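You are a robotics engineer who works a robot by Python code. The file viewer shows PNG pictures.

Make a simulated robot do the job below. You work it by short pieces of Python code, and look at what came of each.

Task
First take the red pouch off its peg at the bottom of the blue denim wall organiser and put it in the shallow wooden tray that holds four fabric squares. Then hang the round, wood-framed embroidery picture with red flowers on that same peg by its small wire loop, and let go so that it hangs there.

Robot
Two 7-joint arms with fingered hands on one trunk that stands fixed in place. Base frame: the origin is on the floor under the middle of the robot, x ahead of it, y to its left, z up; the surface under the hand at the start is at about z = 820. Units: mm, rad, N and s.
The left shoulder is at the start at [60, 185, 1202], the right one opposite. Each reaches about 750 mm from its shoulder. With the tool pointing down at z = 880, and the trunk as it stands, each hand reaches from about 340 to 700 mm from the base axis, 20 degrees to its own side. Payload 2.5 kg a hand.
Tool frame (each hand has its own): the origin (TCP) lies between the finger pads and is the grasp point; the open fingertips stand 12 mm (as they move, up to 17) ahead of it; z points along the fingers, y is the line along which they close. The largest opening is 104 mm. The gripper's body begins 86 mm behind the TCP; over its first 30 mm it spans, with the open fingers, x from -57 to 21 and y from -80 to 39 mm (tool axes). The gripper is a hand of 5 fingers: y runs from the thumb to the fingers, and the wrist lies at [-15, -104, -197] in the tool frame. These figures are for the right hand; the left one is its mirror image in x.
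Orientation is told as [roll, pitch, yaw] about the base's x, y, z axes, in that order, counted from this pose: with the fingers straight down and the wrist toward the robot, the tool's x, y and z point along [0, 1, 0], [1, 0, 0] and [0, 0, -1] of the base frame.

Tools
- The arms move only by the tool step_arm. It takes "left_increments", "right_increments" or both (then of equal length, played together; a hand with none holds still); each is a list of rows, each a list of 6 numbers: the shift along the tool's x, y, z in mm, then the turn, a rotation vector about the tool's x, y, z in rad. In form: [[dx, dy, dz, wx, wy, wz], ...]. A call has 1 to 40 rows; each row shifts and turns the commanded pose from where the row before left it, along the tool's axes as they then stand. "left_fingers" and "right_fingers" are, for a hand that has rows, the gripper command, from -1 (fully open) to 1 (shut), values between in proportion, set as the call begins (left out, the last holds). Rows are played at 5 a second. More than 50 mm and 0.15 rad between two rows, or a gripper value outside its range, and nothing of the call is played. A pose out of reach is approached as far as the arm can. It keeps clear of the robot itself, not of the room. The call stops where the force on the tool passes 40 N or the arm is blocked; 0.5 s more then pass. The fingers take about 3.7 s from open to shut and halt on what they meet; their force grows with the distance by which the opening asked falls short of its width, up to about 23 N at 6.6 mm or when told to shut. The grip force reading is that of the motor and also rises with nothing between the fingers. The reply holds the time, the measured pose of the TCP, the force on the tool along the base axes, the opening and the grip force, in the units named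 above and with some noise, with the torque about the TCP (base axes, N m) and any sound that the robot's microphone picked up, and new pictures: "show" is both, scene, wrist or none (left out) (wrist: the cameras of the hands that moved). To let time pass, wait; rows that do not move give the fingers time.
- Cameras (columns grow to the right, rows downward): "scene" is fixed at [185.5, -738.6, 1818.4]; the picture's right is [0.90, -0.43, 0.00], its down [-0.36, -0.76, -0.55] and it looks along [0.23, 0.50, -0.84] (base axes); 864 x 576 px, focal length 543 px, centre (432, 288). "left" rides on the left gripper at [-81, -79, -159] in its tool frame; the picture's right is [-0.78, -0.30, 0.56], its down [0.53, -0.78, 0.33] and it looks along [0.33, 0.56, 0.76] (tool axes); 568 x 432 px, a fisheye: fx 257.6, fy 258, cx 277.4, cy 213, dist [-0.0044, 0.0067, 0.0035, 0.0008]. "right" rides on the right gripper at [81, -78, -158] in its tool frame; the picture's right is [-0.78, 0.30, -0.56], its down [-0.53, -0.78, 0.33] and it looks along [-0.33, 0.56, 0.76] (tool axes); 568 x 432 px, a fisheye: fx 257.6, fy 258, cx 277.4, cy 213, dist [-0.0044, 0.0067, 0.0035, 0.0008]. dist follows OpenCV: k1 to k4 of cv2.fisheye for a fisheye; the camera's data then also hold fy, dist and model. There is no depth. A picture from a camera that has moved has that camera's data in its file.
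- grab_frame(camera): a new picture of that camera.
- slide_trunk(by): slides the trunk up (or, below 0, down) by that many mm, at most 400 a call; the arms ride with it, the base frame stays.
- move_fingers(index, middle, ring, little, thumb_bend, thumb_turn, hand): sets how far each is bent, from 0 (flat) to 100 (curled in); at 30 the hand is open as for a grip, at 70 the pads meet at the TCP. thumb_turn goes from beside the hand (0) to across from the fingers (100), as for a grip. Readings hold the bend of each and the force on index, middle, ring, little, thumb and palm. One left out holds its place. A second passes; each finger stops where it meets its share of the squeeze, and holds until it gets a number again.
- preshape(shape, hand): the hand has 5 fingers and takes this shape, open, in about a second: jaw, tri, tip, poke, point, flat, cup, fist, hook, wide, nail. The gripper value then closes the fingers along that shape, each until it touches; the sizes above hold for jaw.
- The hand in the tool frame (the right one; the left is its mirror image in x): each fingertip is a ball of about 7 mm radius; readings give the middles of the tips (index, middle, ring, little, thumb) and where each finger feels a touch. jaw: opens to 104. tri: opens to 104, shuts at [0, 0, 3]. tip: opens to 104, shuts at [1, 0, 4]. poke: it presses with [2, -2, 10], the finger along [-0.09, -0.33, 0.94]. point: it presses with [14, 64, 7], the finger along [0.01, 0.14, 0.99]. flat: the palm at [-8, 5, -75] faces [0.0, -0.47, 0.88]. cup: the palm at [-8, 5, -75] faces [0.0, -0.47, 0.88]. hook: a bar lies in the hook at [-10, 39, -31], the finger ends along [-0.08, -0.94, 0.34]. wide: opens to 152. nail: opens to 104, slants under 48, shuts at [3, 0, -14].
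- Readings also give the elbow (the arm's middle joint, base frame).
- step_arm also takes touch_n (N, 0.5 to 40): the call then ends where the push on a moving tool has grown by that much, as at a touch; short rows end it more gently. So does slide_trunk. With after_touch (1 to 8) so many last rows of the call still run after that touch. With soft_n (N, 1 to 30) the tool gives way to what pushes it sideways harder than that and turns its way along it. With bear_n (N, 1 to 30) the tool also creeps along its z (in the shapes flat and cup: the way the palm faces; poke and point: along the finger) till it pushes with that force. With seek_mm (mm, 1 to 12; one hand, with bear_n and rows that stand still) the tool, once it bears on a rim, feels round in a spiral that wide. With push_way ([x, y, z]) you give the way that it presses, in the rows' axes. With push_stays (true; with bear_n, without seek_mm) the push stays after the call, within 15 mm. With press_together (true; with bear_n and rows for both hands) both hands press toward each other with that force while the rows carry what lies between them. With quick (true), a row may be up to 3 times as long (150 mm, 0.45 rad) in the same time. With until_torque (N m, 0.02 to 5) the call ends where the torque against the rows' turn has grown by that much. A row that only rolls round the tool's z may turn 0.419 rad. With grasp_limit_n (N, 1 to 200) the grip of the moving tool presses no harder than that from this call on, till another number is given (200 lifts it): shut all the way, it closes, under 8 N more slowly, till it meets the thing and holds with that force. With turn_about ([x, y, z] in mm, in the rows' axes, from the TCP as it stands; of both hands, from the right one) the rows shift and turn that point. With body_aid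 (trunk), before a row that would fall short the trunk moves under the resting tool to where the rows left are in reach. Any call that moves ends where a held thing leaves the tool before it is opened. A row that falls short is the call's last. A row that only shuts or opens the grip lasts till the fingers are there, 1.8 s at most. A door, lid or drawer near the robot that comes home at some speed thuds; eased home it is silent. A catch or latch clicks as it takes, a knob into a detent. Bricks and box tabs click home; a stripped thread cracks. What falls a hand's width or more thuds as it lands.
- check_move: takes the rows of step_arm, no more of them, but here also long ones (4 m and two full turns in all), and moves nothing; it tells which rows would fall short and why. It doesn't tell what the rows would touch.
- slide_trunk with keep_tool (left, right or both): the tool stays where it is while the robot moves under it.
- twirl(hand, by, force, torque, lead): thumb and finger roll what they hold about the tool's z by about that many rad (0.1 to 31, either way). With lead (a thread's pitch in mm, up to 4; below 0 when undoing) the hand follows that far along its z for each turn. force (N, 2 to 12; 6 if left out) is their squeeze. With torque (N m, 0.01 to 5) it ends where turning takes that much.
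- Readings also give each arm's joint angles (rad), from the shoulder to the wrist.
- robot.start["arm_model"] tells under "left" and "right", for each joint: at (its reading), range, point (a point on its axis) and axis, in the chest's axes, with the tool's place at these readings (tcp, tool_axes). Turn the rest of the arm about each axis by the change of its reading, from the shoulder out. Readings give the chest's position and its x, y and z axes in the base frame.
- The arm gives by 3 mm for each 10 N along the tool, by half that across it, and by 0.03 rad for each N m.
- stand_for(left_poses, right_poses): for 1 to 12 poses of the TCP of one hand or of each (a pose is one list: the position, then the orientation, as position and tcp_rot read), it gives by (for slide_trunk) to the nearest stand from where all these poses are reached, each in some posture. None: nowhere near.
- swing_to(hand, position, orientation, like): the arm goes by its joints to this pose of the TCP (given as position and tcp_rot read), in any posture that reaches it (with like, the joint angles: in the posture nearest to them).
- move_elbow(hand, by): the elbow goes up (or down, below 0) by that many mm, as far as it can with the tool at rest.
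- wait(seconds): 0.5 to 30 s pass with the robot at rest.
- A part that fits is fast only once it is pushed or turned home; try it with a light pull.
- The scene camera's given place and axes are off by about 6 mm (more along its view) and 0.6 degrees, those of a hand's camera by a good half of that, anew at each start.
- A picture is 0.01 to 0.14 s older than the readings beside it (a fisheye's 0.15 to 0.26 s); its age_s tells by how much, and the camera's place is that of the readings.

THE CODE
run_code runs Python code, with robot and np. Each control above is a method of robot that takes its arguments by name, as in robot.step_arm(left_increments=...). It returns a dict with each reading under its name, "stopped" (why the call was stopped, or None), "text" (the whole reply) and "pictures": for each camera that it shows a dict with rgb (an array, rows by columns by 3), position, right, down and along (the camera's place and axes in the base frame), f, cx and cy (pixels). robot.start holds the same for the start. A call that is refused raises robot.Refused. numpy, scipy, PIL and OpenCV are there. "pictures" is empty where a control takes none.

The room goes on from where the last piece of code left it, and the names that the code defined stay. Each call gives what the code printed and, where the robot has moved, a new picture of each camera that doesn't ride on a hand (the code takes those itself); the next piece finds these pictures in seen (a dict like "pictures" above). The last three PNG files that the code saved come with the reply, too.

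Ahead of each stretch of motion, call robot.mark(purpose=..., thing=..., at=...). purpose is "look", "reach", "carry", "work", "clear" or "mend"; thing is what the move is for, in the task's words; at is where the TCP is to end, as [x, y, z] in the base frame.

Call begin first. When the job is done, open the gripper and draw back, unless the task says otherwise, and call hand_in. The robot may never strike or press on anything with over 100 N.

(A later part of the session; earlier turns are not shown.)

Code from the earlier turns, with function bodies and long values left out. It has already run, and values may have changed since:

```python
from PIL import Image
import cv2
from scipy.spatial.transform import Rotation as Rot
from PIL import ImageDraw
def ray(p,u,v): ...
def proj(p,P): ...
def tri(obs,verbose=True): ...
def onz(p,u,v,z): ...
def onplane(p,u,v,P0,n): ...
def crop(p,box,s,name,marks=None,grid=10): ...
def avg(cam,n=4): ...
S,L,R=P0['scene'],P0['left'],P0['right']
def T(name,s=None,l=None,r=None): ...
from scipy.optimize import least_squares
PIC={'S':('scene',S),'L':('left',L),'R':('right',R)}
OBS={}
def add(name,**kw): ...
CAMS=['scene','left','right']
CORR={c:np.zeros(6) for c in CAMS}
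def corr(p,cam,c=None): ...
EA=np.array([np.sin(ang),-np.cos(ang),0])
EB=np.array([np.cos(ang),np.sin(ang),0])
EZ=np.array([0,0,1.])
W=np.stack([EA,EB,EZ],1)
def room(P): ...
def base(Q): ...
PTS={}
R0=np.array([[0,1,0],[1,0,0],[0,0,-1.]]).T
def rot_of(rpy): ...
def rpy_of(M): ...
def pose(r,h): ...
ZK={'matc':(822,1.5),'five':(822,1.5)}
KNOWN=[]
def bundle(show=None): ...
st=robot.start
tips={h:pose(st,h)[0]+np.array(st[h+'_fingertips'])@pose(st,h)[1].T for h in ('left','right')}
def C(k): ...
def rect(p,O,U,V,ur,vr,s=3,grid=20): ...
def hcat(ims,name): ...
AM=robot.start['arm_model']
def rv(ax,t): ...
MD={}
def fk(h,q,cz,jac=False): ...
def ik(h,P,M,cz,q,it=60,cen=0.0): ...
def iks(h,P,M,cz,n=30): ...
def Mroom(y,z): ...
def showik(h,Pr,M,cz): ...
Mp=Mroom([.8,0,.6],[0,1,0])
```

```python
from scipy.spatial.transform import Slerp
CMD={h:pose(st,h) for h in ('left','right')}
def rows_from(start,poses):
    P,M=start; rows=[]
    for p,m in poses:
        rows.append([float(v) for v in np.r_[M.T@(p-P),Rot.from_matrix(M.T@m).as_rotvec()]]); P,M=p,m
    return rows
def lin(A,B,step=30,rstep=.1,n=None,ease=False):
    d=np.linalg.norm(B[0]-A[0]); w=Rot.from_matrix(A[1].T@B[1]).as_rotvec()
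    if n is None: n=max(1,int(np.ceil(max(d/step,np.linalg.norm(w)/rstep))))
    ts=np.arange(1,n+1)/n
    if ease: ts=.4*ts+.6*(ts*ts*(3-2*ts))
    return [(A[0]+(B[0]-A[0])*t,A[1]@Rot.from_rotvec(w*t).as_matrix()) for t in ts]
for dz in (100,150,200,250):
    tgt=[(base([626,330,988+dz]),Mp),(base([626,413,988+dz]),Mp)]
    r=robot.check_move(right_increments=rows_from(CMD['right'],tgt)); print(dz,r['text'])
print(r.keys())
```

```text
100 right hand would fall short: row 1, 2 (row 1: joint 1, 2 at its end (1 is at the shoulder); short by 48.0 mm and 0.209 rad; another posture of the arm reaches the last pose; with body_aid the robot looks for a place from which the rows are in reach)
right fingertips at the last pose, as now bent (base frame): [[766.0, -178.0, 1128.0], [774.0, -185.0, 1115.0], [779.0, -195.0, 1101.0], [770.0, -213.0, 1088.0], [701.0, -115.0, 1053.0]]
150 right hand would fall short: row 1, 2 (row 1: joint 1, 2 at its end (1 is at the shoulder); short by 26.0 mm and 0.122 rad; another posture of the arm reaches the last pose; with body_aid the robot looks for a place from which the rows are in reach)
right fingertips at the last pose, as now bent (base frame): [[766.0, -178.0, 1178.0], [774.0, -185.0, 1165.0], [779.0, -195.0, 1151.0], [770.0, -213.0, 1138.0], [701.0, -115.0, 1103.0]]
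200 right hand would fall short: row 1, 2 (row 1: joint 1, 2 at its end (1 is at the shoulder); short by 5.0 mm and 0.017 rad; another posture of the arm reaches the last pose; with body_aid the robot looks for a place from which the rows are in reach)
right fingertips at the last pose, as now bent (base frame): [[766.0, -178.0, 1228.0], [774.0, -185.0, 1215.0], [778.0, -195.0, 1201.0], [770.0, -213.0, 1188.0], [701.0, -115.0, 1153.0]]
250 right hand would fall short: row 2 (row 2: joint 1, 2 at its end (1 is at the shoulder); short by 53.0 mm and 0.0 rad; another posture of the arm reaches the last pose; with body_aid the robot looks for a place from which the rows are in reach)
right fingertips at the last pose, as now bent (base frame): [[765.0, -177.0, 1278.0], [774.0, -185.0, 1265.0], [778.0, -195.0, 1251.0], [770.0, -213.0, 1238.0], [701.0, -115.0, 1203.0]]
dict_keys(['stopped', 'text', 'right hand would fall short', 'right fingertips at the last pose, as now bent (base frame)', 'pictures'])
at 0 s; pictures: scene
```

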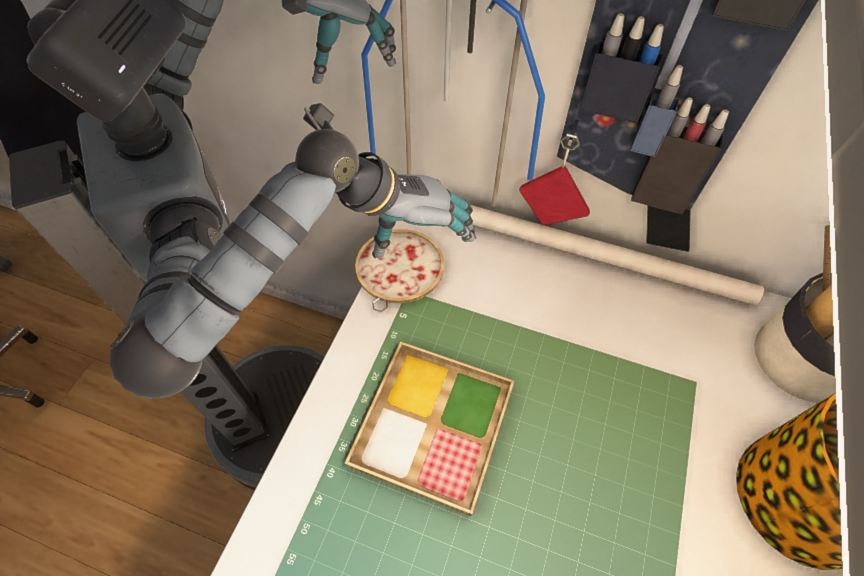

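```python
def seg(a,b,r0,r1=None,n=4):
    r1=r0 if r1 is None else r1
    return [np.r_[np.array(a)*(1-t)+np.array(b)*t,r0*(1-t)+r1*t] for t in np.linspace(0,1,n)]
def hand_sph(gap,h='right'):
    g=gap/2+7; k=(g-7)/52; S_=[];N=[]
    def A(name,l): S_.extend(l); N.extend([name]*len(l))
    for nm,x,xm,dz in (('idx',6,11,0),('mid',-11,-9,0),('ring',-28,-28,-4),('lit',-42,-46,-17)):
        mcp=[xm,26,-75+dz*.4]; pip=[(x+xm)/2,31+k*30,-36-k*10+dz*.7]; dip=[x,g+11-k*5,-13-k*2+dz]; tip=[x,g,4+dz]
        A(nm,seg(mcp,pip,12,9.5,4)+seg(pip,dip,9.5,8,3)[1:]+seg(dip,tip,8,7,3)[1:])
        A('back',seg(mcp,[xm*.6-6,-32,-122],13,17,5)[1:])
    A('thumb',seg([0,-35,-92],[0,-32-k*22,-45],20,14,3)+seg([0,-32-k*22,-45],[0,-g,3],12,7,5)[1:])
    A('cuff',[np.array([-15,-62,-142,37.]),np.array([-15,-82,-168,31.])]); A('wrist',[np.array([-15,-104,-197,32.])])
    A('cam',[np.array([85,-85,-168,21.]),np.array([50,-75,-155,14.])])
    S_=np.array(S_)
    if h=='left': S_[:,0]*=-1
    return S_,N
def capd(X,a,b,r):
    a=np.array(a,float);b=np.array(b,float);d=b-a; t=np.clip((X-a)@d/(d@d),0,1); return np.linalg.norm(X-a-t[:,None]*d,axis=1)-r
def boxd(X,lo,hi):
    lo=np.array(lo,float);hi=np.array(hi,float); q=np.maximum(lo-X,X-hi); return np.linalg.norm(np.maximum(q,0),axis=1)+np.minimum(q.max(1),0)
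ENV={'wall':('b',(-2000,470,0),(3000,900,3000)),'table':('b',(287,-1500,780),(1500,470,822)),
 'tray':('b',(420,-203,820),(660,55,846)),'org':('b',(605,463,990),(900,470,1700)),
 'pk1':('b',(626,428,1198),(726,470,1380)),'pk2':('b',(733,426,1138),(778,470,1300)),'pk3':('b',(770,426,1018),(873,470,1250)),
 'blue':('c',(572,385,1048),(560.5,383,1241),6.5),'blue2':('c',(560.5,383,1241),(502,385,1367),6.5),'blueL':('c',(233,382,1001),(245,382,1250),6.5),'blueL2':('c',(245,382,1250),(320,384,1390),6.5),
 'dowR':('c',(503,418,910),(503,418,1450),6),'dowL':('c',(296,421,822),(315,420,1450),6),'grey':('c',(382,417,1158),(382,417,1450),6),
 'roll':('c',(300,422,841),(1096,422,841),20),'shelf':('b',(230,370,1430),(700,470,1500))}
def envd(Xr):
    return np.stack([capd(Xr,*v[1:]) if v[0]=='c' else boxd(Xr,*v[1:]) for v in ENV.values()],1)
def arm_sph(pts): return np.array(seg(pts[1],pts[3],50,45,5)+seg(pts[3],pts[5],43,33,6)[1:])
def clear(h,P,M,gap,pts=None):
    S_,N=hand_sph(gap,h); X=P+S_[:,:3]@M.T; r=S_[:,3]; N=list(N)
    if pts is not None:
        A=arm_sph(pts); X=np.r_[X,A[:,:3]]; r=np.r_[r,A[:,3]]; N+=['arm']*len(A)
    D=envd(room(X))-r[:,None]; i,j=np.unravel_index(D.argmin(),D.shape); return round(D[i,j],1),N[i],list(ENV)[j]
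def ik_elbow(h,P,M,cz,q):  # nearest solution
    return ik(h,P,M,cz,q,it=200)
cz=1051
Ppre=base([622,335,992])
qp,e=ik('right',Ppre,Mp,cz,[1.1,.65,-1.25,1.2,1.1,.4,1.0],it=200); print(qp,e)
q0=MD['right']['q0']
for t in np.linspace(0,1,11):
    P,M,pts=fk('right',q0+(qp-q0)*t,cz); print(room(P).round(0),'elb',room(pts[3]).round(0),clear('right',P,M,150,pts))
```

```text
[ 0.932  0.732 -0.959  1.197  1.308  0.415  0.798] 0.0068484140192266
[ 470.   33. 1092.] elb [ 313. -271. 1195.] (np.float64(205.8), 'arm', 'table')
[ 517.   49. 1095.] elb [ 330. -281. 1161.] (np.float64(205.8), 'arm', 'table')
[ 564.   62. 1093.] elb [ 347. -283. 1126.] (np.float64(205.8), 'arm', 'table')
[ 608.   74. 1084.] elb [ 364. -278. 1091.] (np.float64(199.0), 'thumb', 'tray')
[ 646.   91. 1069.] elb [ 379. -266. 1057.] (np.float64(179.3), 'arm', 'tray')
[ 675.  114. 1049.] elb [ 392. -247. 1026.] (np.float64(142.7), 'arm', 'tray')
[ 692.  146. 1028.] elb [ 403. -222.  999.] (np.float64(109.8), 'arm', 'tray')
[ 697.  186. 1009.] elb [ 412. -192.  975.] (np.float64(84.5), 'arm', 'tray')
[687. 233. 996.] elb [ 418. -158.  957.] (np.float64(65.7), 'arm', 'tray')
[662. 283. 990.] elb [ 420. -121.  943.] (np.float64(52.3), 'arm', 'tray')
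[622. 335. 992.] elb [418. -82. 935.] (np.float64(41.3), 'arm', 'tray')
at 0 s; pictures: none, as the robot has not moved
```

```python
def rep(r,hs=('right',)):
    global LAST; LAST=r
    print('t',r['clock'],'stopped:',r['stopped'],'chest',r['chest position'])
    for h in hs:
        P,M=pose(r,h); c=CMD[h]
        print(h,'P',room(P).round(1),'err',room(P-c[0]).round(1),'rot err',(Rot.from_matrix(c[1].T@M).as_rotvec()).round(3),'F',room(r[h+'_ft_force']).round(1),'Mo',room(r[h+'_moment']).round(2),'gap',r[h+'_finger_gap'],'grip',r[h+'_grasp_force'])
        print('  q',r[h+'_joint angles'],'elbow',room(r[h+'_elbow']).round(0),'ff',r[h+'_finger forces'],'bend',r[h+'_bend'])
        print('  tips',r[h+'_fingertips'])
    ex=[k for k in r if k not in st and k!='pictures']
    for k in ex: print('  ',k,r[k])
qp,e=ik('right',Ppre,Mp,1061,[1.25,.75,-1.5,1.2,1.8,.5,0.5],it=200); print(qp,e,room(fk('right',qp,1061)[2][3]))
print(min(clear('right',*fk('right',q0+(qp-q0)*t,1061)[:2],150,fk('right',q0+(qp-q0)*t,1061)[2]) for t in np.linspace(0,1,21)))
robot.mark(purpose='reach',thing='red pouch',at=list(base([626,413,988])))
r=robot.slide_trunk(by=-140)
for h in CMD: CMD[h]=(CMD[h][0]+[0,0,-140],CMD[h][1])
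r=robot.preshape(shape='wide',hand='right')
r=robot.swing_to(hand='right',position=list(Ppre),orientation=list(rpy_of(Mp)),like=list(qp))
CMD['right']=(Ppre,Mp); rep(r,('right','left'))
def snap(key,cam,n=4,name=None,s=2):
    p=avg(cam,n); PIC[key]=(cam,p)
    if name: im=Image.fromarray(p['rgb']); im.resize((im.width*s,im.height*s),Image.BICUBIC).save(name)
    return p
snap('R1','right',name='a.png');snap('L1','left',name='b.png');snap('S1','scene')
```

```text
[ 1.183  0.792 -1.469  1.173  1.628  0.653  0.782] 0.0005284435504237824 [434.028 -80.635 987.169]
(np.float64(57.5), 'arm', 'tray')
Traceback (most recent call last):
  File "code12", line 18, in <module>
    r=robot.swing_to(hand='right',position=list(Ppre),orientation=list(rpy_of(Mp)),like=list(qp))
Refused: it found no way there; nothing moved
at 3 s; pictures: scene
```

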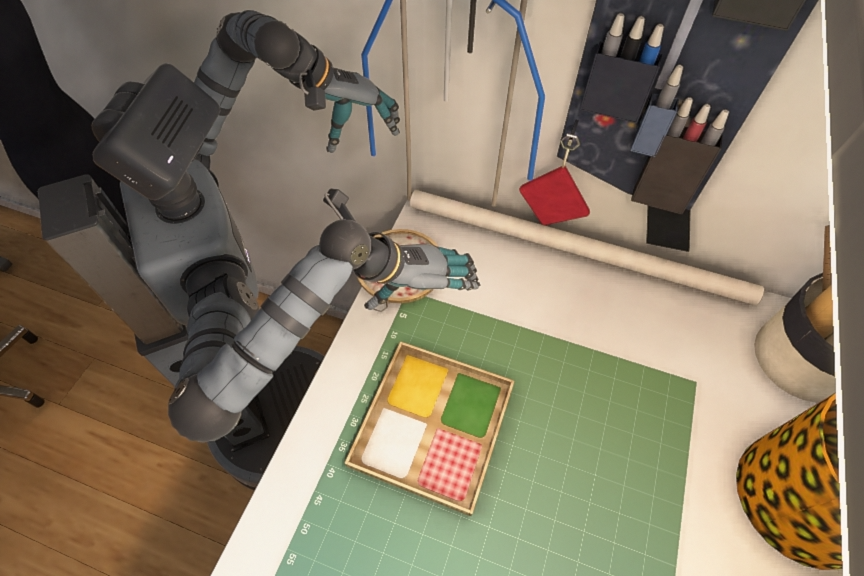

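```python
def snap(key,cam,n=4,name=None,s=2):
    p=avg(cam,n); PIC[key]=(cam,p)
    if name: im=Image.fromarray(p['rgb']); im.resize((im.width*s,im.height*s),Image.BICUBIC).save(name)
    return p
CMD['right']=(pose(st,'right')[0]+[0,0,-140],pose(st,'right')[1])
rep(r,('right','left'))
def jpath(h,qa,qb,cz,A,B,n=20):
    ps=[fk(h,qa+(qb-qa)*t,cz)[:2] for t in np.linspace(0,1,n+1)]
    dA=A[0]-ps[0][0]; dB=B[0]-ps[-1][0]; wA=Rot.from_matrix(ps[0][1].T@A[1]).as_rotvec(); wB=Rot.from_matrix(ps[-1][1].T@B[1]).as_rotvec()
    return [(p+dA*(1-t)+dB*t,m@Rot.from_rotvec(wA*(1-t)+wB*t).as_matrix()) for (p,m),t in zip(ps,np.linspace(0,1,n+1))][1:]
def chk(**kw):
    r=robot.check_move(**{h+'_increments':rows_from(CMD[h],p) for h,p in kw.items()}); print('\n'.join(l for l in r['text'].split('\n') if 'fingertips' not in l)); return r
G=(base([626,413,988]),Mp)
for qq in (qp,np.array([0.932,0.732,-0.959,1.197,1.308,0.415,0.798])):
    path=jpath('right',q0,qq,1061,CMD['right'],(Ppre,Mp))
    print([tuple(room(p).round(0)) for p,m in path[::4]])
    chk(right=path+[G])
chk(right=lin(CMD['right'],(Ppre,Mp))+[G])
```

```text
t 3.2 stopped: None chest [2.7, -2.7, 1062.8]
right P [ 473.5   33.8 1100.7] err [ 0.4 -0.6 -0.4] rot err [0. 0. 0.] F [-0.4 -0.1 -0.1] Mo [ 0.01 -0.01 -0.01] gap 148.6 grip 0.0
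  q [0.34, 2.122, 0.239, 1.918, 2.039, -1.3, 0.433] elbow [ 312. -269. 1205.] ff [0.0, 0.1, 0.0, 0.0, 0.1, 0.0] bend [14.0, 18.0, 16.0, 5.0, 0.0, 100.0]
  tips [[6.2, 81.9, -12.6], [-10.4, 80.5, -11.1], [-28.1, 78.9, -14.1], [-44.8, 74.4, -32.5], [1.4, -83.2, -14.6]]
left P [ 281.4  258.7 1169.3] err [-1.4  0.4 -0.1] rot err [-0.     0.002 -0.   ] F [0.6 0.4 0.2] Mo [-0.01 -0.01  0.  ] gap 103.7 grip 0.1
  q [2.353, 0.229, -1.326, 1.47, 1.679, -1.857, 1.271] elbow [  15.  334. 1254.] ff [0.1, 0.0, 0.1, 0.0, 0.1, 0.0] bend [30.0, 30.0, 30.0, 30.0, 30.0, 97.0]
  tips [[-6.7, 58.5, 3.1], [10.1, 58.2, 4.2], [28.7, 60.0, -0.3], [43.5, 56.5, -19.2], [0.7, -59.5, 1.8]]
[(np.float64(496.0), np.float64(43.0), np.float64(1101.0)), (np.float64(590.0), np.float64(69.0), np.float64(1088.0)), (np.float64(664.0), np.float64(107.0), np.float64(1049.0)), (np.float64(695.0), np.float64(176.0), np.float64(1004.0)), (np.float64(673.0), np.float64(266.0), np.float64(983.0))]
every row is in reach
[(np.float64(496.0), np.float64(43.0), np.float64(1102.0)), (np.float64(589.0), np.float64(69.0), np.float64(1096.0)), (np.float64(663.0), np.float64(103.0), np.float64(1064.0)), (np.float64(697.0), np.float64(165.0), np.float64(1021.0)), (np.float64(677.0), np.float64(258.0), np.float64(993.0))]
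every row is in reach
right hand would fall short: row 15, 16, 17 (row 15: joint 1, 2 at its end (1 is at the shoulder); short by 6.0 mm and 0.017 rad; another posture of the arm reaches the last pose; with body_aid the robot looks for a place from which the rows are in reach)
at 3 s; pictures: scene
```

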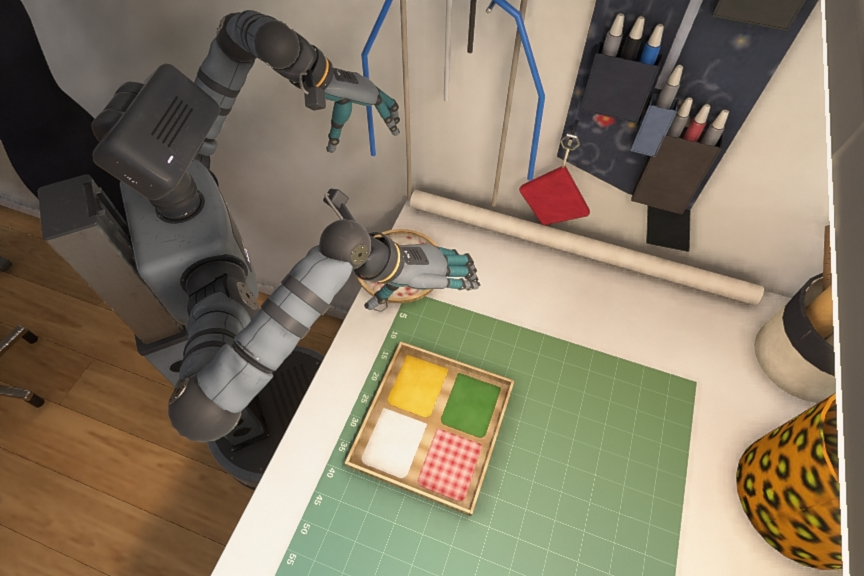

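```python
def go(right=None,left=None,quiet=False,**kw):
    args=dict(kw); hs=[]
    for h,p in (('right',right),('left',left)):
        if p is not None: args[h+'_increments']=rows_from(CMD[h],p); hs.append(h)
    r=robot.step_arm(**args)
    for h,p in (('right',right),('left',left)):
        if p is not None: CMD[h]=p[-1] if not r['stopped'] else pose(r,h)
    global LAST; LAST=r
    if not quiet or r['stopped']: rep(r,hs)
    return r
path=jpath('right',q0,qp,1061,CMD['right'],(Ppre,Mp))
r=go(right=path[:13])
print('planned elbow',room(fk('right',q0+(qp-q0)*.65,1061)[2][3]))
if not r['stopped'] and r['right_elbow'][2]>990:
    r=go(right=path[13:])
    snap('R1','right',name='a.png');snap('L1','left',name='b.png');snap('S1','scene')
```

```text
Traceback (most recent call last):
  File "code14", line 13, in <module>
    r=go(right=path[:13])
  File "code14", line 6, in go
    r=robot.step_arm(**args)
Refused: row 1 steps farther than a row can; nothing moved
at 3 s; pictures: scene
```

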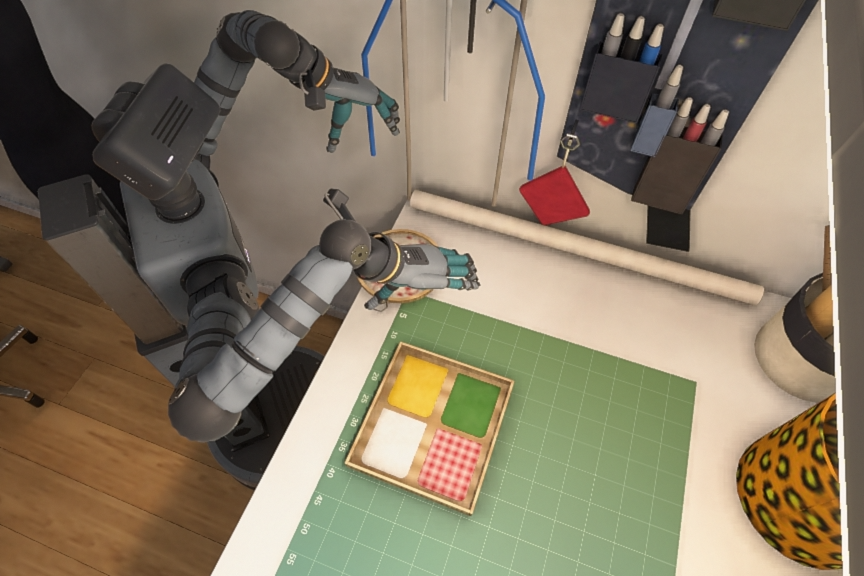

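```python
def resample(start,poses,step=30,rstep=.12):
    al=[start]+list(poses); c=[0]
    for A,B in zip(al,al[1:]): c.append(c[-1]+max(np.linalg.norm(B[0]-A[0])/step,Rot.from_matrix(A[1].T@B[1]).magnitude()/rstep,1e-6))
    n=max(1,int(np.ceil(c[-1]))); s=np.linspace(0,c[-1],n+1)[1:]; s[-1]=c[-1]
    Ms=Slerp(c,Rot.from_matrix([m for p,m in al]))(s).as_matrix(); Ps=np.stack([np.interp(s,c,[p[k] for p,m in al]) for k in range(3)],1)
    return list(zip(Ps,Ms))
pa=resample(CMD['right'],path[:13]); print(len(pa))
r=go(right=pa)
print('planned elbow',room(fk('right',q0+(qp-q0)*.65,1061)[2][3]))
if not r['stopped'] and r['right_elbow'][2]>990:
    r=go(right=resample(CMD['right'],path[13:]))
    snap('R1','right',name='a.png');snap('L1','left',name='b.png');snap('S1','scene')
```

```text
12
t 6.7 stopped: None chest [4.3, -1.8, 1064.0]
right P [ 692.4  174.9 1003.7] err [-2.4 -0.6  0.1] rot err [-0.001  0.    -0.001] F [-0.1 -0.  -0.6] Mo [0.04 0.01 0.04] gap 151.5 grip 0.1
  q [0.675, 1.192, -0.548, 1.457, 1.529, -0.136, 0.794] elbow [ 404. -205.  987.] ff [0.0, 0.0, 0.0, 0.0, 0.1, 0.0] bend [14.0, 16.0, 13.0, 0.0, 0.0, 100.0]
  tips [[5.9, 82.7, -13.6], [-11.7, 83.1, -13.9], [-28.1, 84.5, -17.1], [-44.3, 76.8, -36.2], [0.0, -84.2, -15.2]]
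   right joints allow a turn about the tool's z of [0.0, 0.0]
planned elbow [ 411.674 -207.541 1010.411]
at 7 s; pictures: scene
```

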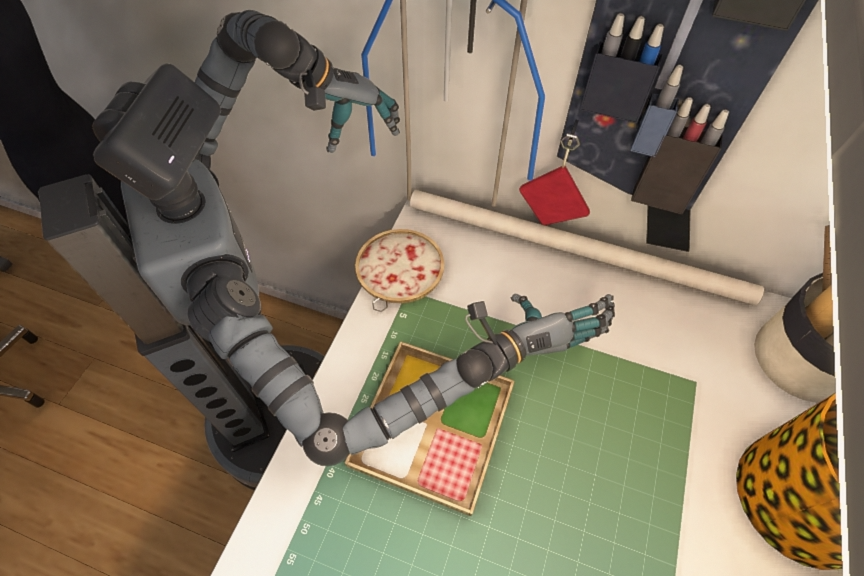

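```python
def sim(h,q,cz,start,poses,gap=100,show=0,cen=0.):
    q=np.array(q,float); P,M,_=fk(h,q,cz); dP=P-start[0]; dM=start[1].T@M; worst=(1e9,); emax=0; out=[]
    lo,hi=MD[h]['rng'].T
    ps=resample(start,poses,8,.03)
    for i,(p,m) in enumerate(ps):
        q,e=ik(h,p+dP,m@dM,cz,q,it=20); emax=max(emax,e); pts=fk(h,q,cz)[2]; c=clear(h,p,m,gap,pts); worst=min(worst,c); out.append(q)
        if show and (i%show==0 or i==len(ps)-1): print(room(p).round(0),q.round(2),'elb',room(pts[3]).round(0),c,round(e,1))
    return q,worst,round(emax,1),room(pts[3]).round(0)
print(sim('right',q0,1062,(pose(st,'right')[0]+[0,0,-140],pose(st,'right')[1]),pa,150))
pb=resample(CMD['right'],path[13:])
res=sim('right',r['right_joint angles'],1064,CMD['right'],pb+[G],150,show=6); print(res)
res=sim('right',r['right_joint angles'],1064,CMD['right'],pb,150)
if res[1][0]>25:
    r=go(right=pb)
    snap('R1','right',name='a.png');snap('L1','left',name='b.png');snap('S1','scene')
```

```text
(array([ 0.696,  1.195, -0.581,  1.448,  1.515, -0.127,  0.815]), (np.float64(99.5), 'arm', 'tray'), np.float64(0.2), array([ 407., -205.,  990.]))
[ 695.  183. 1001.] [ 0.68  1.16 -0.56  1.45  1.47 -0.11  0.83] elb [ 408. -200.  985.] (np.float64(94.5), 'arm', 'tray') 0.0
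[688. 228. 987.] [ 0.66  0.95 -0.48  1.38  1.25 -0.05  0.88] elb [ 407. -158.  945.] (np.float64(54.8), 'arm', 'tray') 0.1
[670. 272. 983.] [ 0.71  0.82 -0.57  1.31  1.2   0.09  0.85] elb [ 406. -125.  931.] (np.float64(40.7), 'arm', 'tray') 0.0
[644. 311. 986.] [ 0.77  0.73 -0.68  1.25  1.13  0.25  0.88] elb [406. -98. 926.] (np.float64(36.4), 'arm', 'tray') 0.2
[623. 350. 991.] [ 0.86  0.63 -0.78  1.15  1.05  0.35  0.91] elb [406. -65. 928.] (np.float64(37.7), 'arm', 'tray') 0.0
[625. 397. 989.] [ 1.    0.47 -0.9   0.88  0.98  0.42  1.  ] elb [403. -13. 942.] (np.float64(46.3), 'thumb', 'dowR') 0.0
[626. 413. 988.] [ 1.06  0.41 -0.95  0.76  0.95  0.46  1.05] elb [400.   7. 950.] (np.float64(39.0), 'idx', 'org') 0.0
(array([ 1.058,  0.406, -0.948,  0.765,  0.952,  0.456,  1.048]), (np.float64(35.6), 'arm', 'tray'), np.float64(0.2), array([400.,   7., 950.]))
t 8.7 stopped: None chest [4.0, -1.6, 1061.8]
right P [622.3 334.4 992.7] err [ 0.3 -0.6  0.7] rot err [0.004 0.001 0.001] F [1.1 0.5 1.2] Mo [ 0.02 -0.02  0.03] gap 151.5 grip 0.1
  q [0.836, 0.691, -0.792, 1.208, 1.101, 0.354, 0.895] elbow [407. -79. 928.] ff [0.0, 0.0, 0.0, 0.0, 0.1, 0.0] bend [14.0, 16.0, 13.0, 0.0, 0.0, 100.0]
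  tips [[5.9, 82.7, -13.6], [-11.7, 83.1, -13.9], [-28.1, 84.5, -17.1], [-44.3, 76.8, -36.2], [0.0, -84.2, -15.2]]
   right joints allow a turn about the tool's z of [0.175, -0.698]
at 9 s; pictures: scene, a.png, b.png
```

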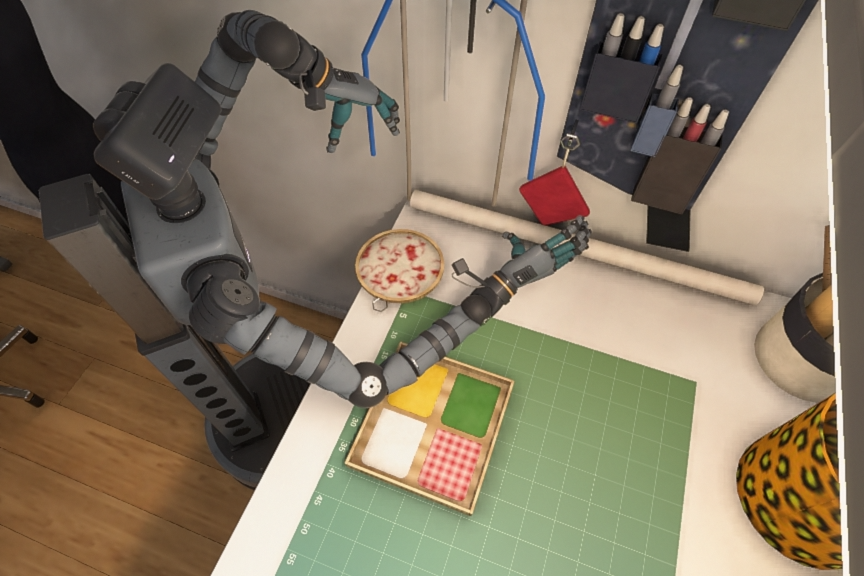

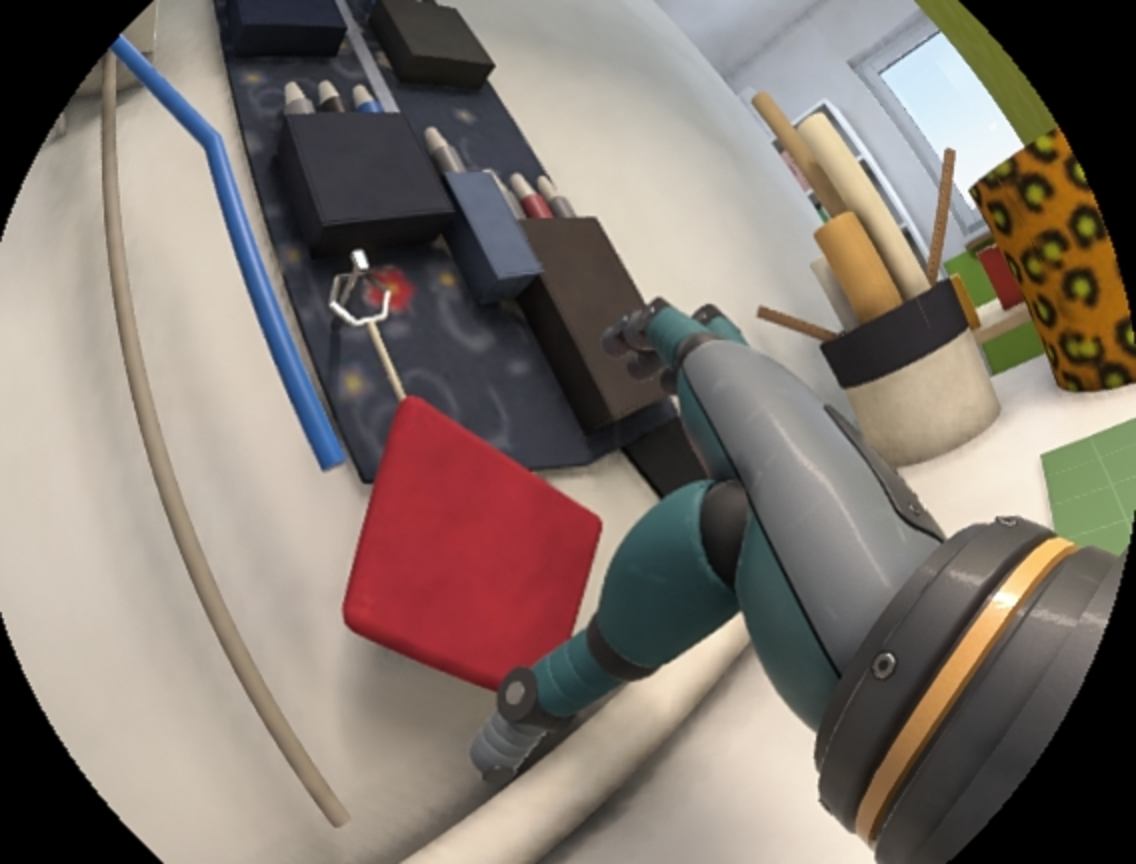

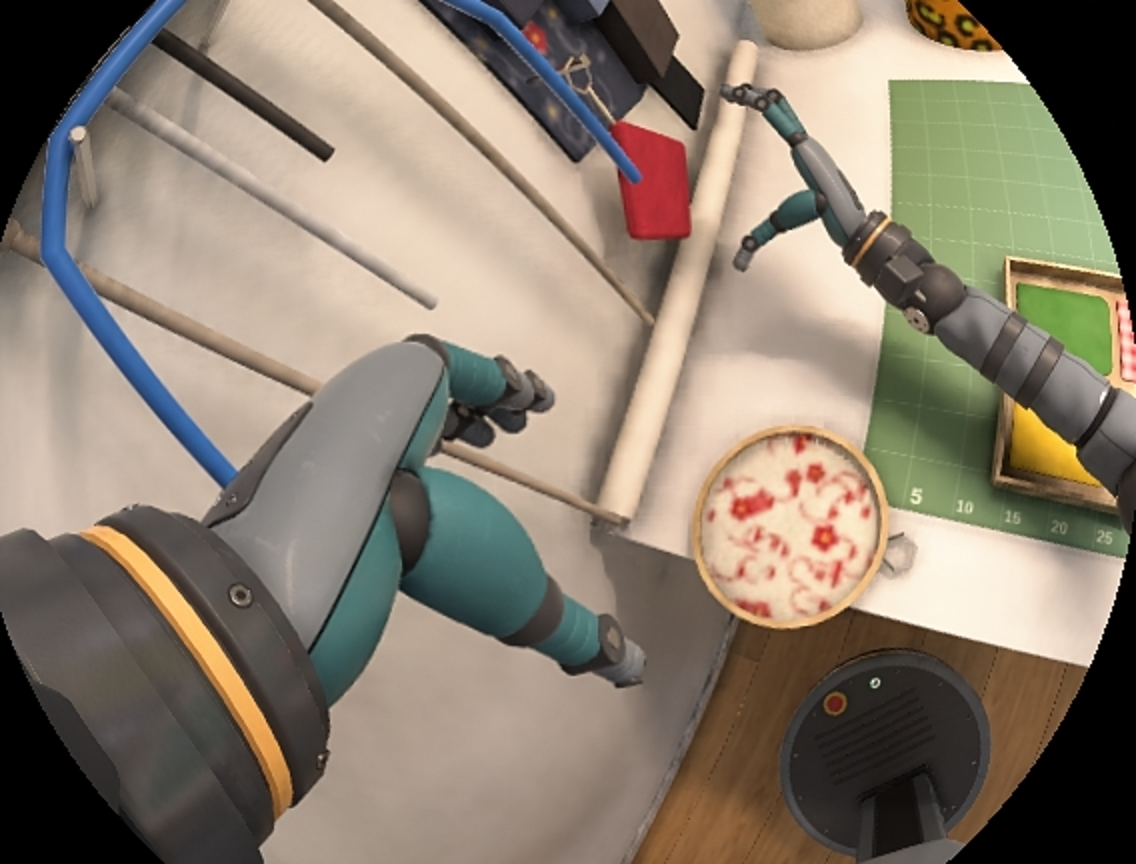

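```python
def marks(k,names=None): 
    return proj(C(k),np.array([PTS[n] for n in (names or PTS)]))
crop(PIC['R1'][1],(140,100,290,250),7,'a.png',marks=marks('R1'))
crop(PIC['L1'][1],(235,0,365,125),8,'b.png',marks=marks('L1'))
crop(PIC['L1'][1],(340,205,470,320),8,'c.png',marks=marks('L1'))
```

```text
at 9 s; pictures: a.png, b.png, c.png
```

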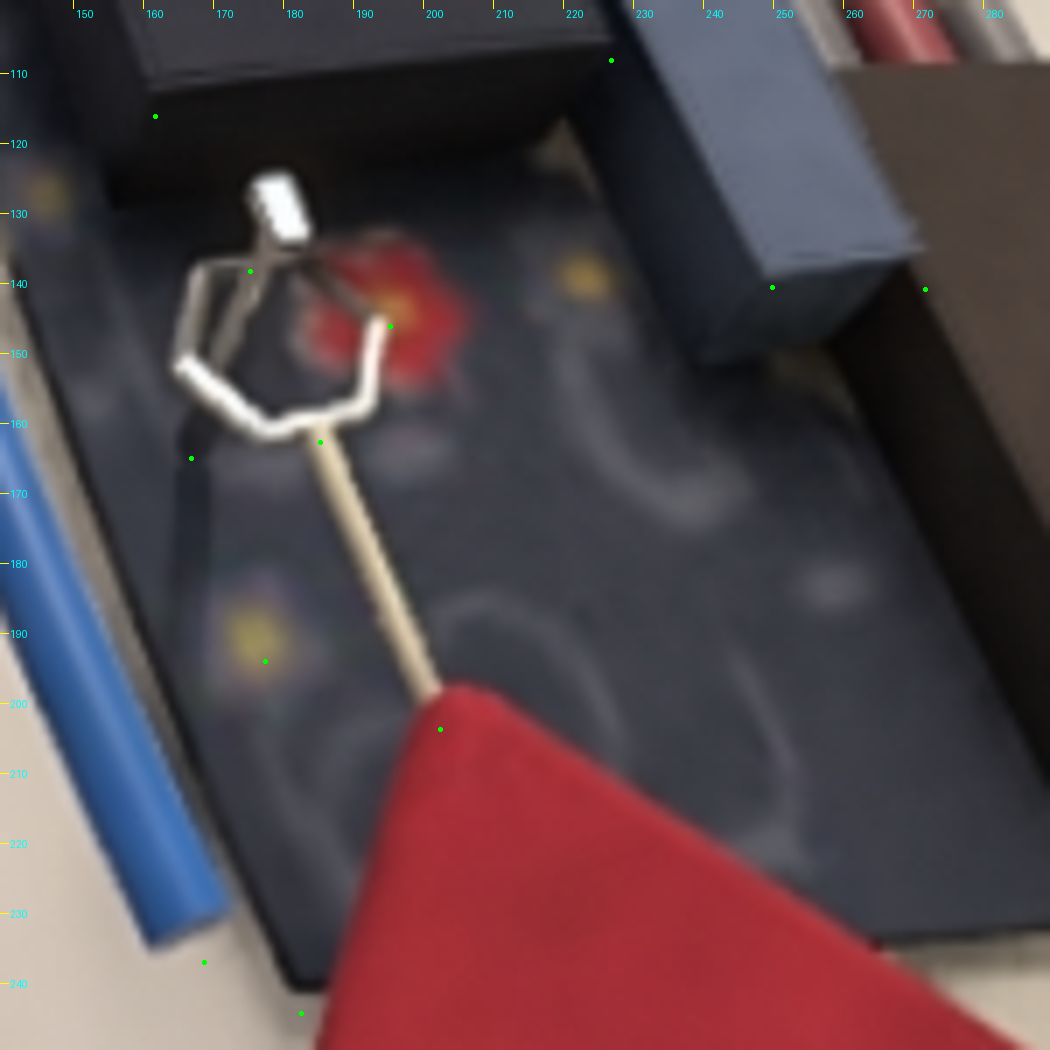

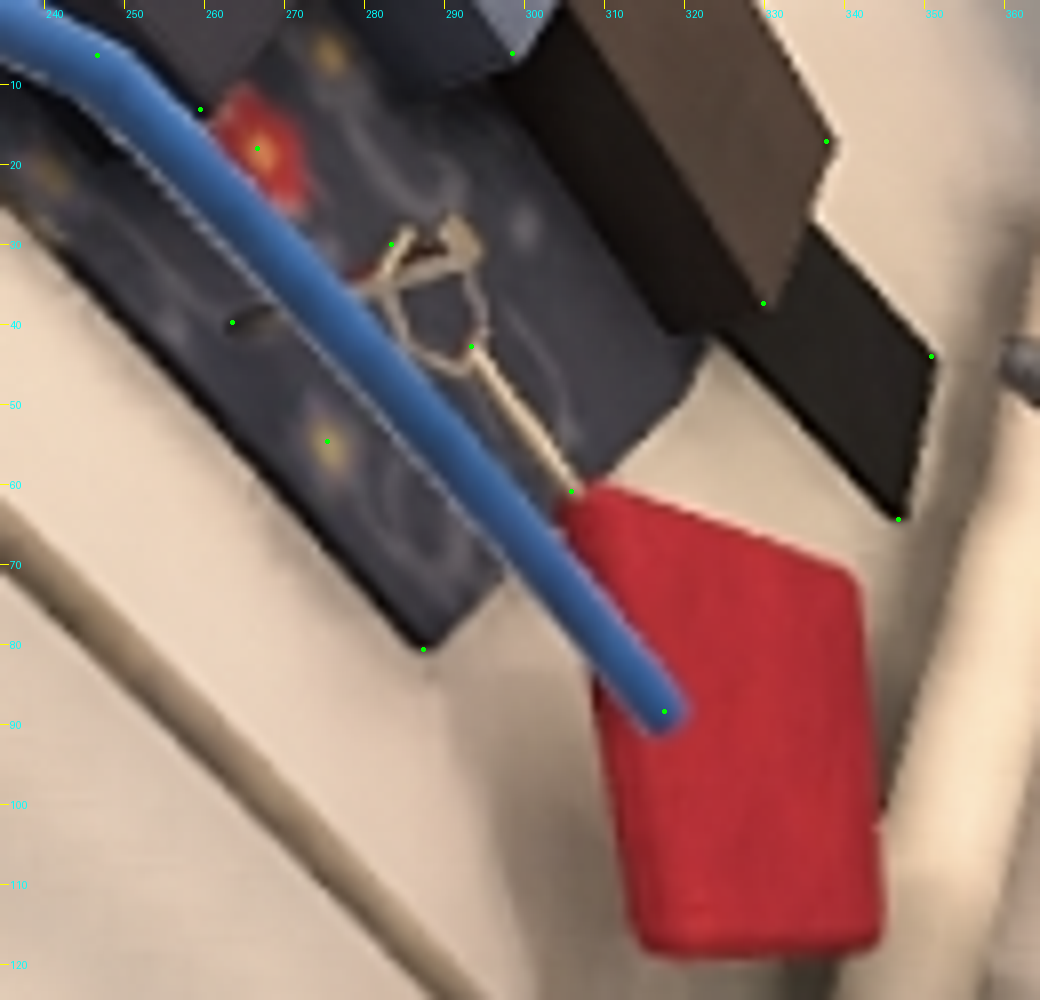

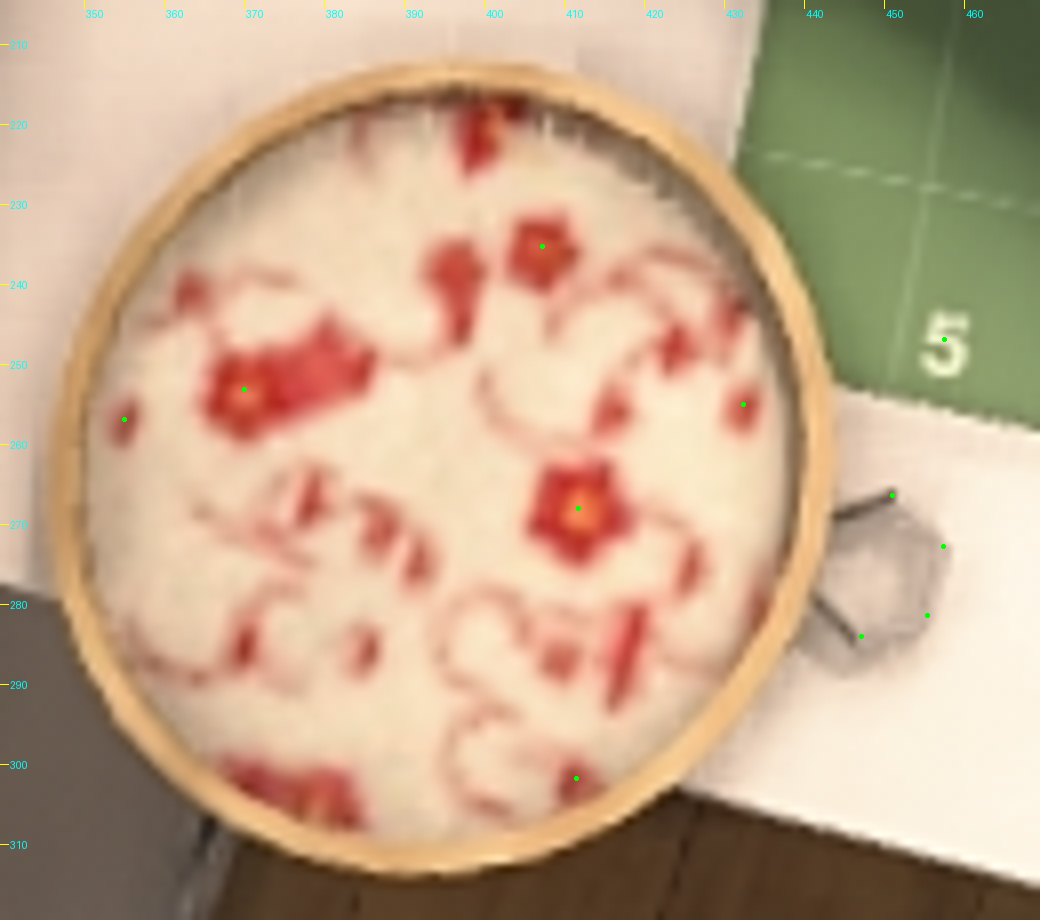

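```python
add('p_looptop',R1=(174.5,136.3),L1=(284,31))
add('p_loopbot',R1=(185,159.4),L1=(293.5,43.5))
add('flower',R1=(195,144),L1=(267,18.7))
add('yflower',R1=(176,191),L1=(275.7,55.5))
add('yflower2',R1=(223,139.3),L1=(276,6.3),R=(276.5,36.8),S=(631,124))
add('blue_end',R1=(166.3,232.3),L1=(317.7,89))
add('orgc',R1=(181.3,241),L1=(287.5,81.3))
add('pk1_bl',R1=(160.7,112.7))
add('pk1_br',R1=(226.7,105.3))
add('pk2_bl',R1=(249.7,139.3),L1=(299,7.3))
add('pk2_br',R1=(271.3,135))
add('pk3_bl',L1=(330.3,38.3))
add('pk3_br',L1=(339.3,17.7))
add('blk_bl',L1=(347.5,65))
add('blk_br',L1=(351.8,44))
add('dowelR',R1=(171,411))
add('fl1',L1=(411.8,268.3));add('fl2',L1=(407.2,235.8));add('fl3',L1=(369.8,253.6));add('dot',L1=(354.7,257.2));add('dot2',L1=(432.2,255.6));add('dot3',L1=(411.5,302.4));add('five',L1=(457.5,247.4))
add('matc',L1=(444.5,39.5),R1=(520.5,227))
add('tray2',L1=(502,128))
add('black',L1=(163.5,77));add('grey',L1=(216.5,151.5))
add('tiptop',R1=(178,125.3),L1=(290.8,28),S=(569.7,140.5))
add('tipbot',R1=(180.7,134),L1=(293.3,31.5),S=(568.7,144.3))
del OBS['pegroot']['L']; add('pegroot',L1=(263.3,40.3),R1=(167,162))
bundle()
hcat([rect(C(k),base([0,405,0]),EA,EZ,(530,725),(880,1180)) for k in ('S','R1','L1')],'a.png')
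hcat([rect(C(k),base([625,0,0]),-EB,EZ,(-480,-370),(1100,1190),s=6,grid=10) for k in ('L','L1','R1')],'b.png')
```

```text
scene [ -2.609  -0.275 -16.121  -0.007  -0.004  -0.01 ]
left [ 0.558  0.36  -8.049 -0.003  0.     0.004]
right [ 1.623  0.635  3.422 -0.001 -0.002 -0.002]
p_looptop [ 624.8  410.1 1152.6] {'S': 0.2, 'L': 0.6, 'R': 0.3, 'R1': 0.4, 'L1': 0.4}
p_loopbot [ 625.4  409.7 1121.3] {'S': 0.2, 'L': 0.2, 'R': 0.2, 'R1': 0.2, 'L1': 0.2}
p_stem [ 626.1  412.  1073.7] {'S': 0.1, 'L': 0.2, 'R': 0.2}
pegroot [ 624.9  460.6 1147.7] {'S': 0.2, 'R': 0.5, 'L1': 0.3, 'R1': 0.4}
blue_end [ 570.3  382.9 1049.4] {'S': 0.2, 'L': 0.2, 'R': 0.7, 'R1': 0.3, 'L1': 0.1}
blue_k1 [ 559.8  380.9 1243.4] {'S': 0.9, 'L': 0.3, 'R': 1.2}
blue_k2 [ 501.   383.6 1369.7] {'S': 0.5, 'L': 0.5}
blue_endL [ 230.3  379.7 1002.2] {'L': 0.2, 'R': 0.1}
flower [ 673.8  461.5 1165.8] {'S': 0.3, 'R': 0.3, 'R1': 0.1, 'L1': 0.0}
yflower [ 623.   460.9 1107.4] {'L': 0.6, 'R': 0.2, 'R1': 0.2, 'L1': 0.2}
orgc [ 605.8  465.  1049. ] {'S': 0.6, 'L': 0.5, 'R': 0.4, 'R1': 0.1, 'L1': 0.2}
tray1 [420.2  50.1 846.1] {'S': 0.4, 'L': 0.9, 'R': 0.4}
tray2 [658.5  50.8 845.4] {'S': 0.1, 'L': 0.1, 'R': 0.5, 'L1': 0.3}
tray3 [ 657.9 -207.3  843. ] {'S': 0.0, 'R': 0.0}
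tray4 [ 418.9 -206.1  842.2] {'S': 0.5, 'R': 0.7}
matc [999.8 186.8 822.6] {'S': 0.2, 'L': 0.5, 'L1': 0.4, 'R1': 0.3}
fl1 [336.2 203.2 825.1] {'S': 0.1, 'L': 0.1, 'R': 0.2, 'L1': 0.0}
fl2 [395.6 229.  827.1] {'S': 0.1, 'L': 0.2, 'R': 0.1, 'L1': 0.1}
fl3 [343.8 295.3 824.5] {'S': 0.3, 'L': 0.1, 'R': 0.3, 'L1': 0.2}
dot [328.5 324.4 825. ] {'S': 0.0, 'L': 0.3, 'R': 0.1, 'L1': 0.3}
dot2 [368.9 170.  826.5] {'S': 0.0, 'L': 0.2, 'R': 0.2, 'L1': 0.2}
dot3 [274.9 184.1 826. ] {'S': 0.0, 'L': 0.2, 'R': 0.2, 'L1': 0.3}
lv1 [323.1 127.5 831. ] {'S': 0.2, 'L': 0.1, 'R': 0.1}
lv2 [331.4 113.3 829.6] {'S': 0.3, 'L': 0.6, 'R': 0.6}
lv3 [347.6 113.5 828.9] {'S': 0.3, 'L': 0.4, 'R': 0.5}
lv4 [356.3 128.7 827.5] {'S': 0.0, 'L': 0.3, 'R': 0.3}
five [395.3 124.4 822.6] {'S': 0.3, 'L': 0.3, 'R': 0.2, 'L1': 0.1}
dowelR [501.3 418.3 905.7] {'S': 0.7, 'L': 1.7, 'R': 0.6, 'R1': 0.2}
dowelL [293.4 418.9 822. ] {'L': 0.6, 'R': 0.5}
black [ 419.9  418.5 1268.5] {'S': 0.1, 'L': 0.2, 'L1': 0.1}
grey [ 379.7  417.6 1157.3] {'S': 0.2, 'R': 0.6, 'L1': 0.4}
pk1_bl [ 626.5  427.2 1200.6] {'S': 0.3, 'L': 1.0, 'R': 0.9, 'R1': 0.3}
pk1_br [ 724.8  426.2 1200.6] {'S': 0.3, 'L': 1.0, 'R': 0.7, 'R1': 0.2}
pk1_tl [ 625.6  426.5 1309. ] {'S': 0.9, 'L': 1.1}
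pk2_bl [ 734.9  426.  1139.6] {'S': 0.6, 'L': 0.3, 'R': 0.7, 'R1': 0.1, 'L1': 0.3}
pk2_br [ 775.5  425.7 1140.3] {'S': 0.3, 'L': 0.6, 'R': 2.0, 'R1': 0.6}
pk3_bl [ 771.4  424.7 1021.9] {'S': 0.2, 'L': 0.1, 'R': 0.2, 'L1': 0.3}
pk3_br [ 872.3  428.8 1017.7] {'S': 0.3, 'L': 0.1, 'R': 0.5, 'L1': 1.0}
blk_bl [846.  464.2 869.2] {'S': 0.2, 'L': 0.2, 'R': 0.2, 'L1': 0.4}
blk_br [933.3 463.1 880.9] {'S': 0.2, 'L': 0.4, 'R': 0.5, 'L1': 0.4}
rollend [1097.5  421.4  854.6] {'S': 0.6, 'L': 1.2, 'R': 0.2}
yflower2 [ 720.8  461.8 1165.5] {'R1': 0.3, 'L1': 0.6, 'R': 0.2, 'S': 0.4}
tiptop [ 624.8  393.4 1154.8] {'R1': 0.2, 'L1': 0.4, 'S': 0.4}
tipbot [ 625.2  395.1 1144.9] {'R1': 0.3, 'L1': 0.4, 'S': 0.3}
at 9 s; pictures: a.png, b.png
```

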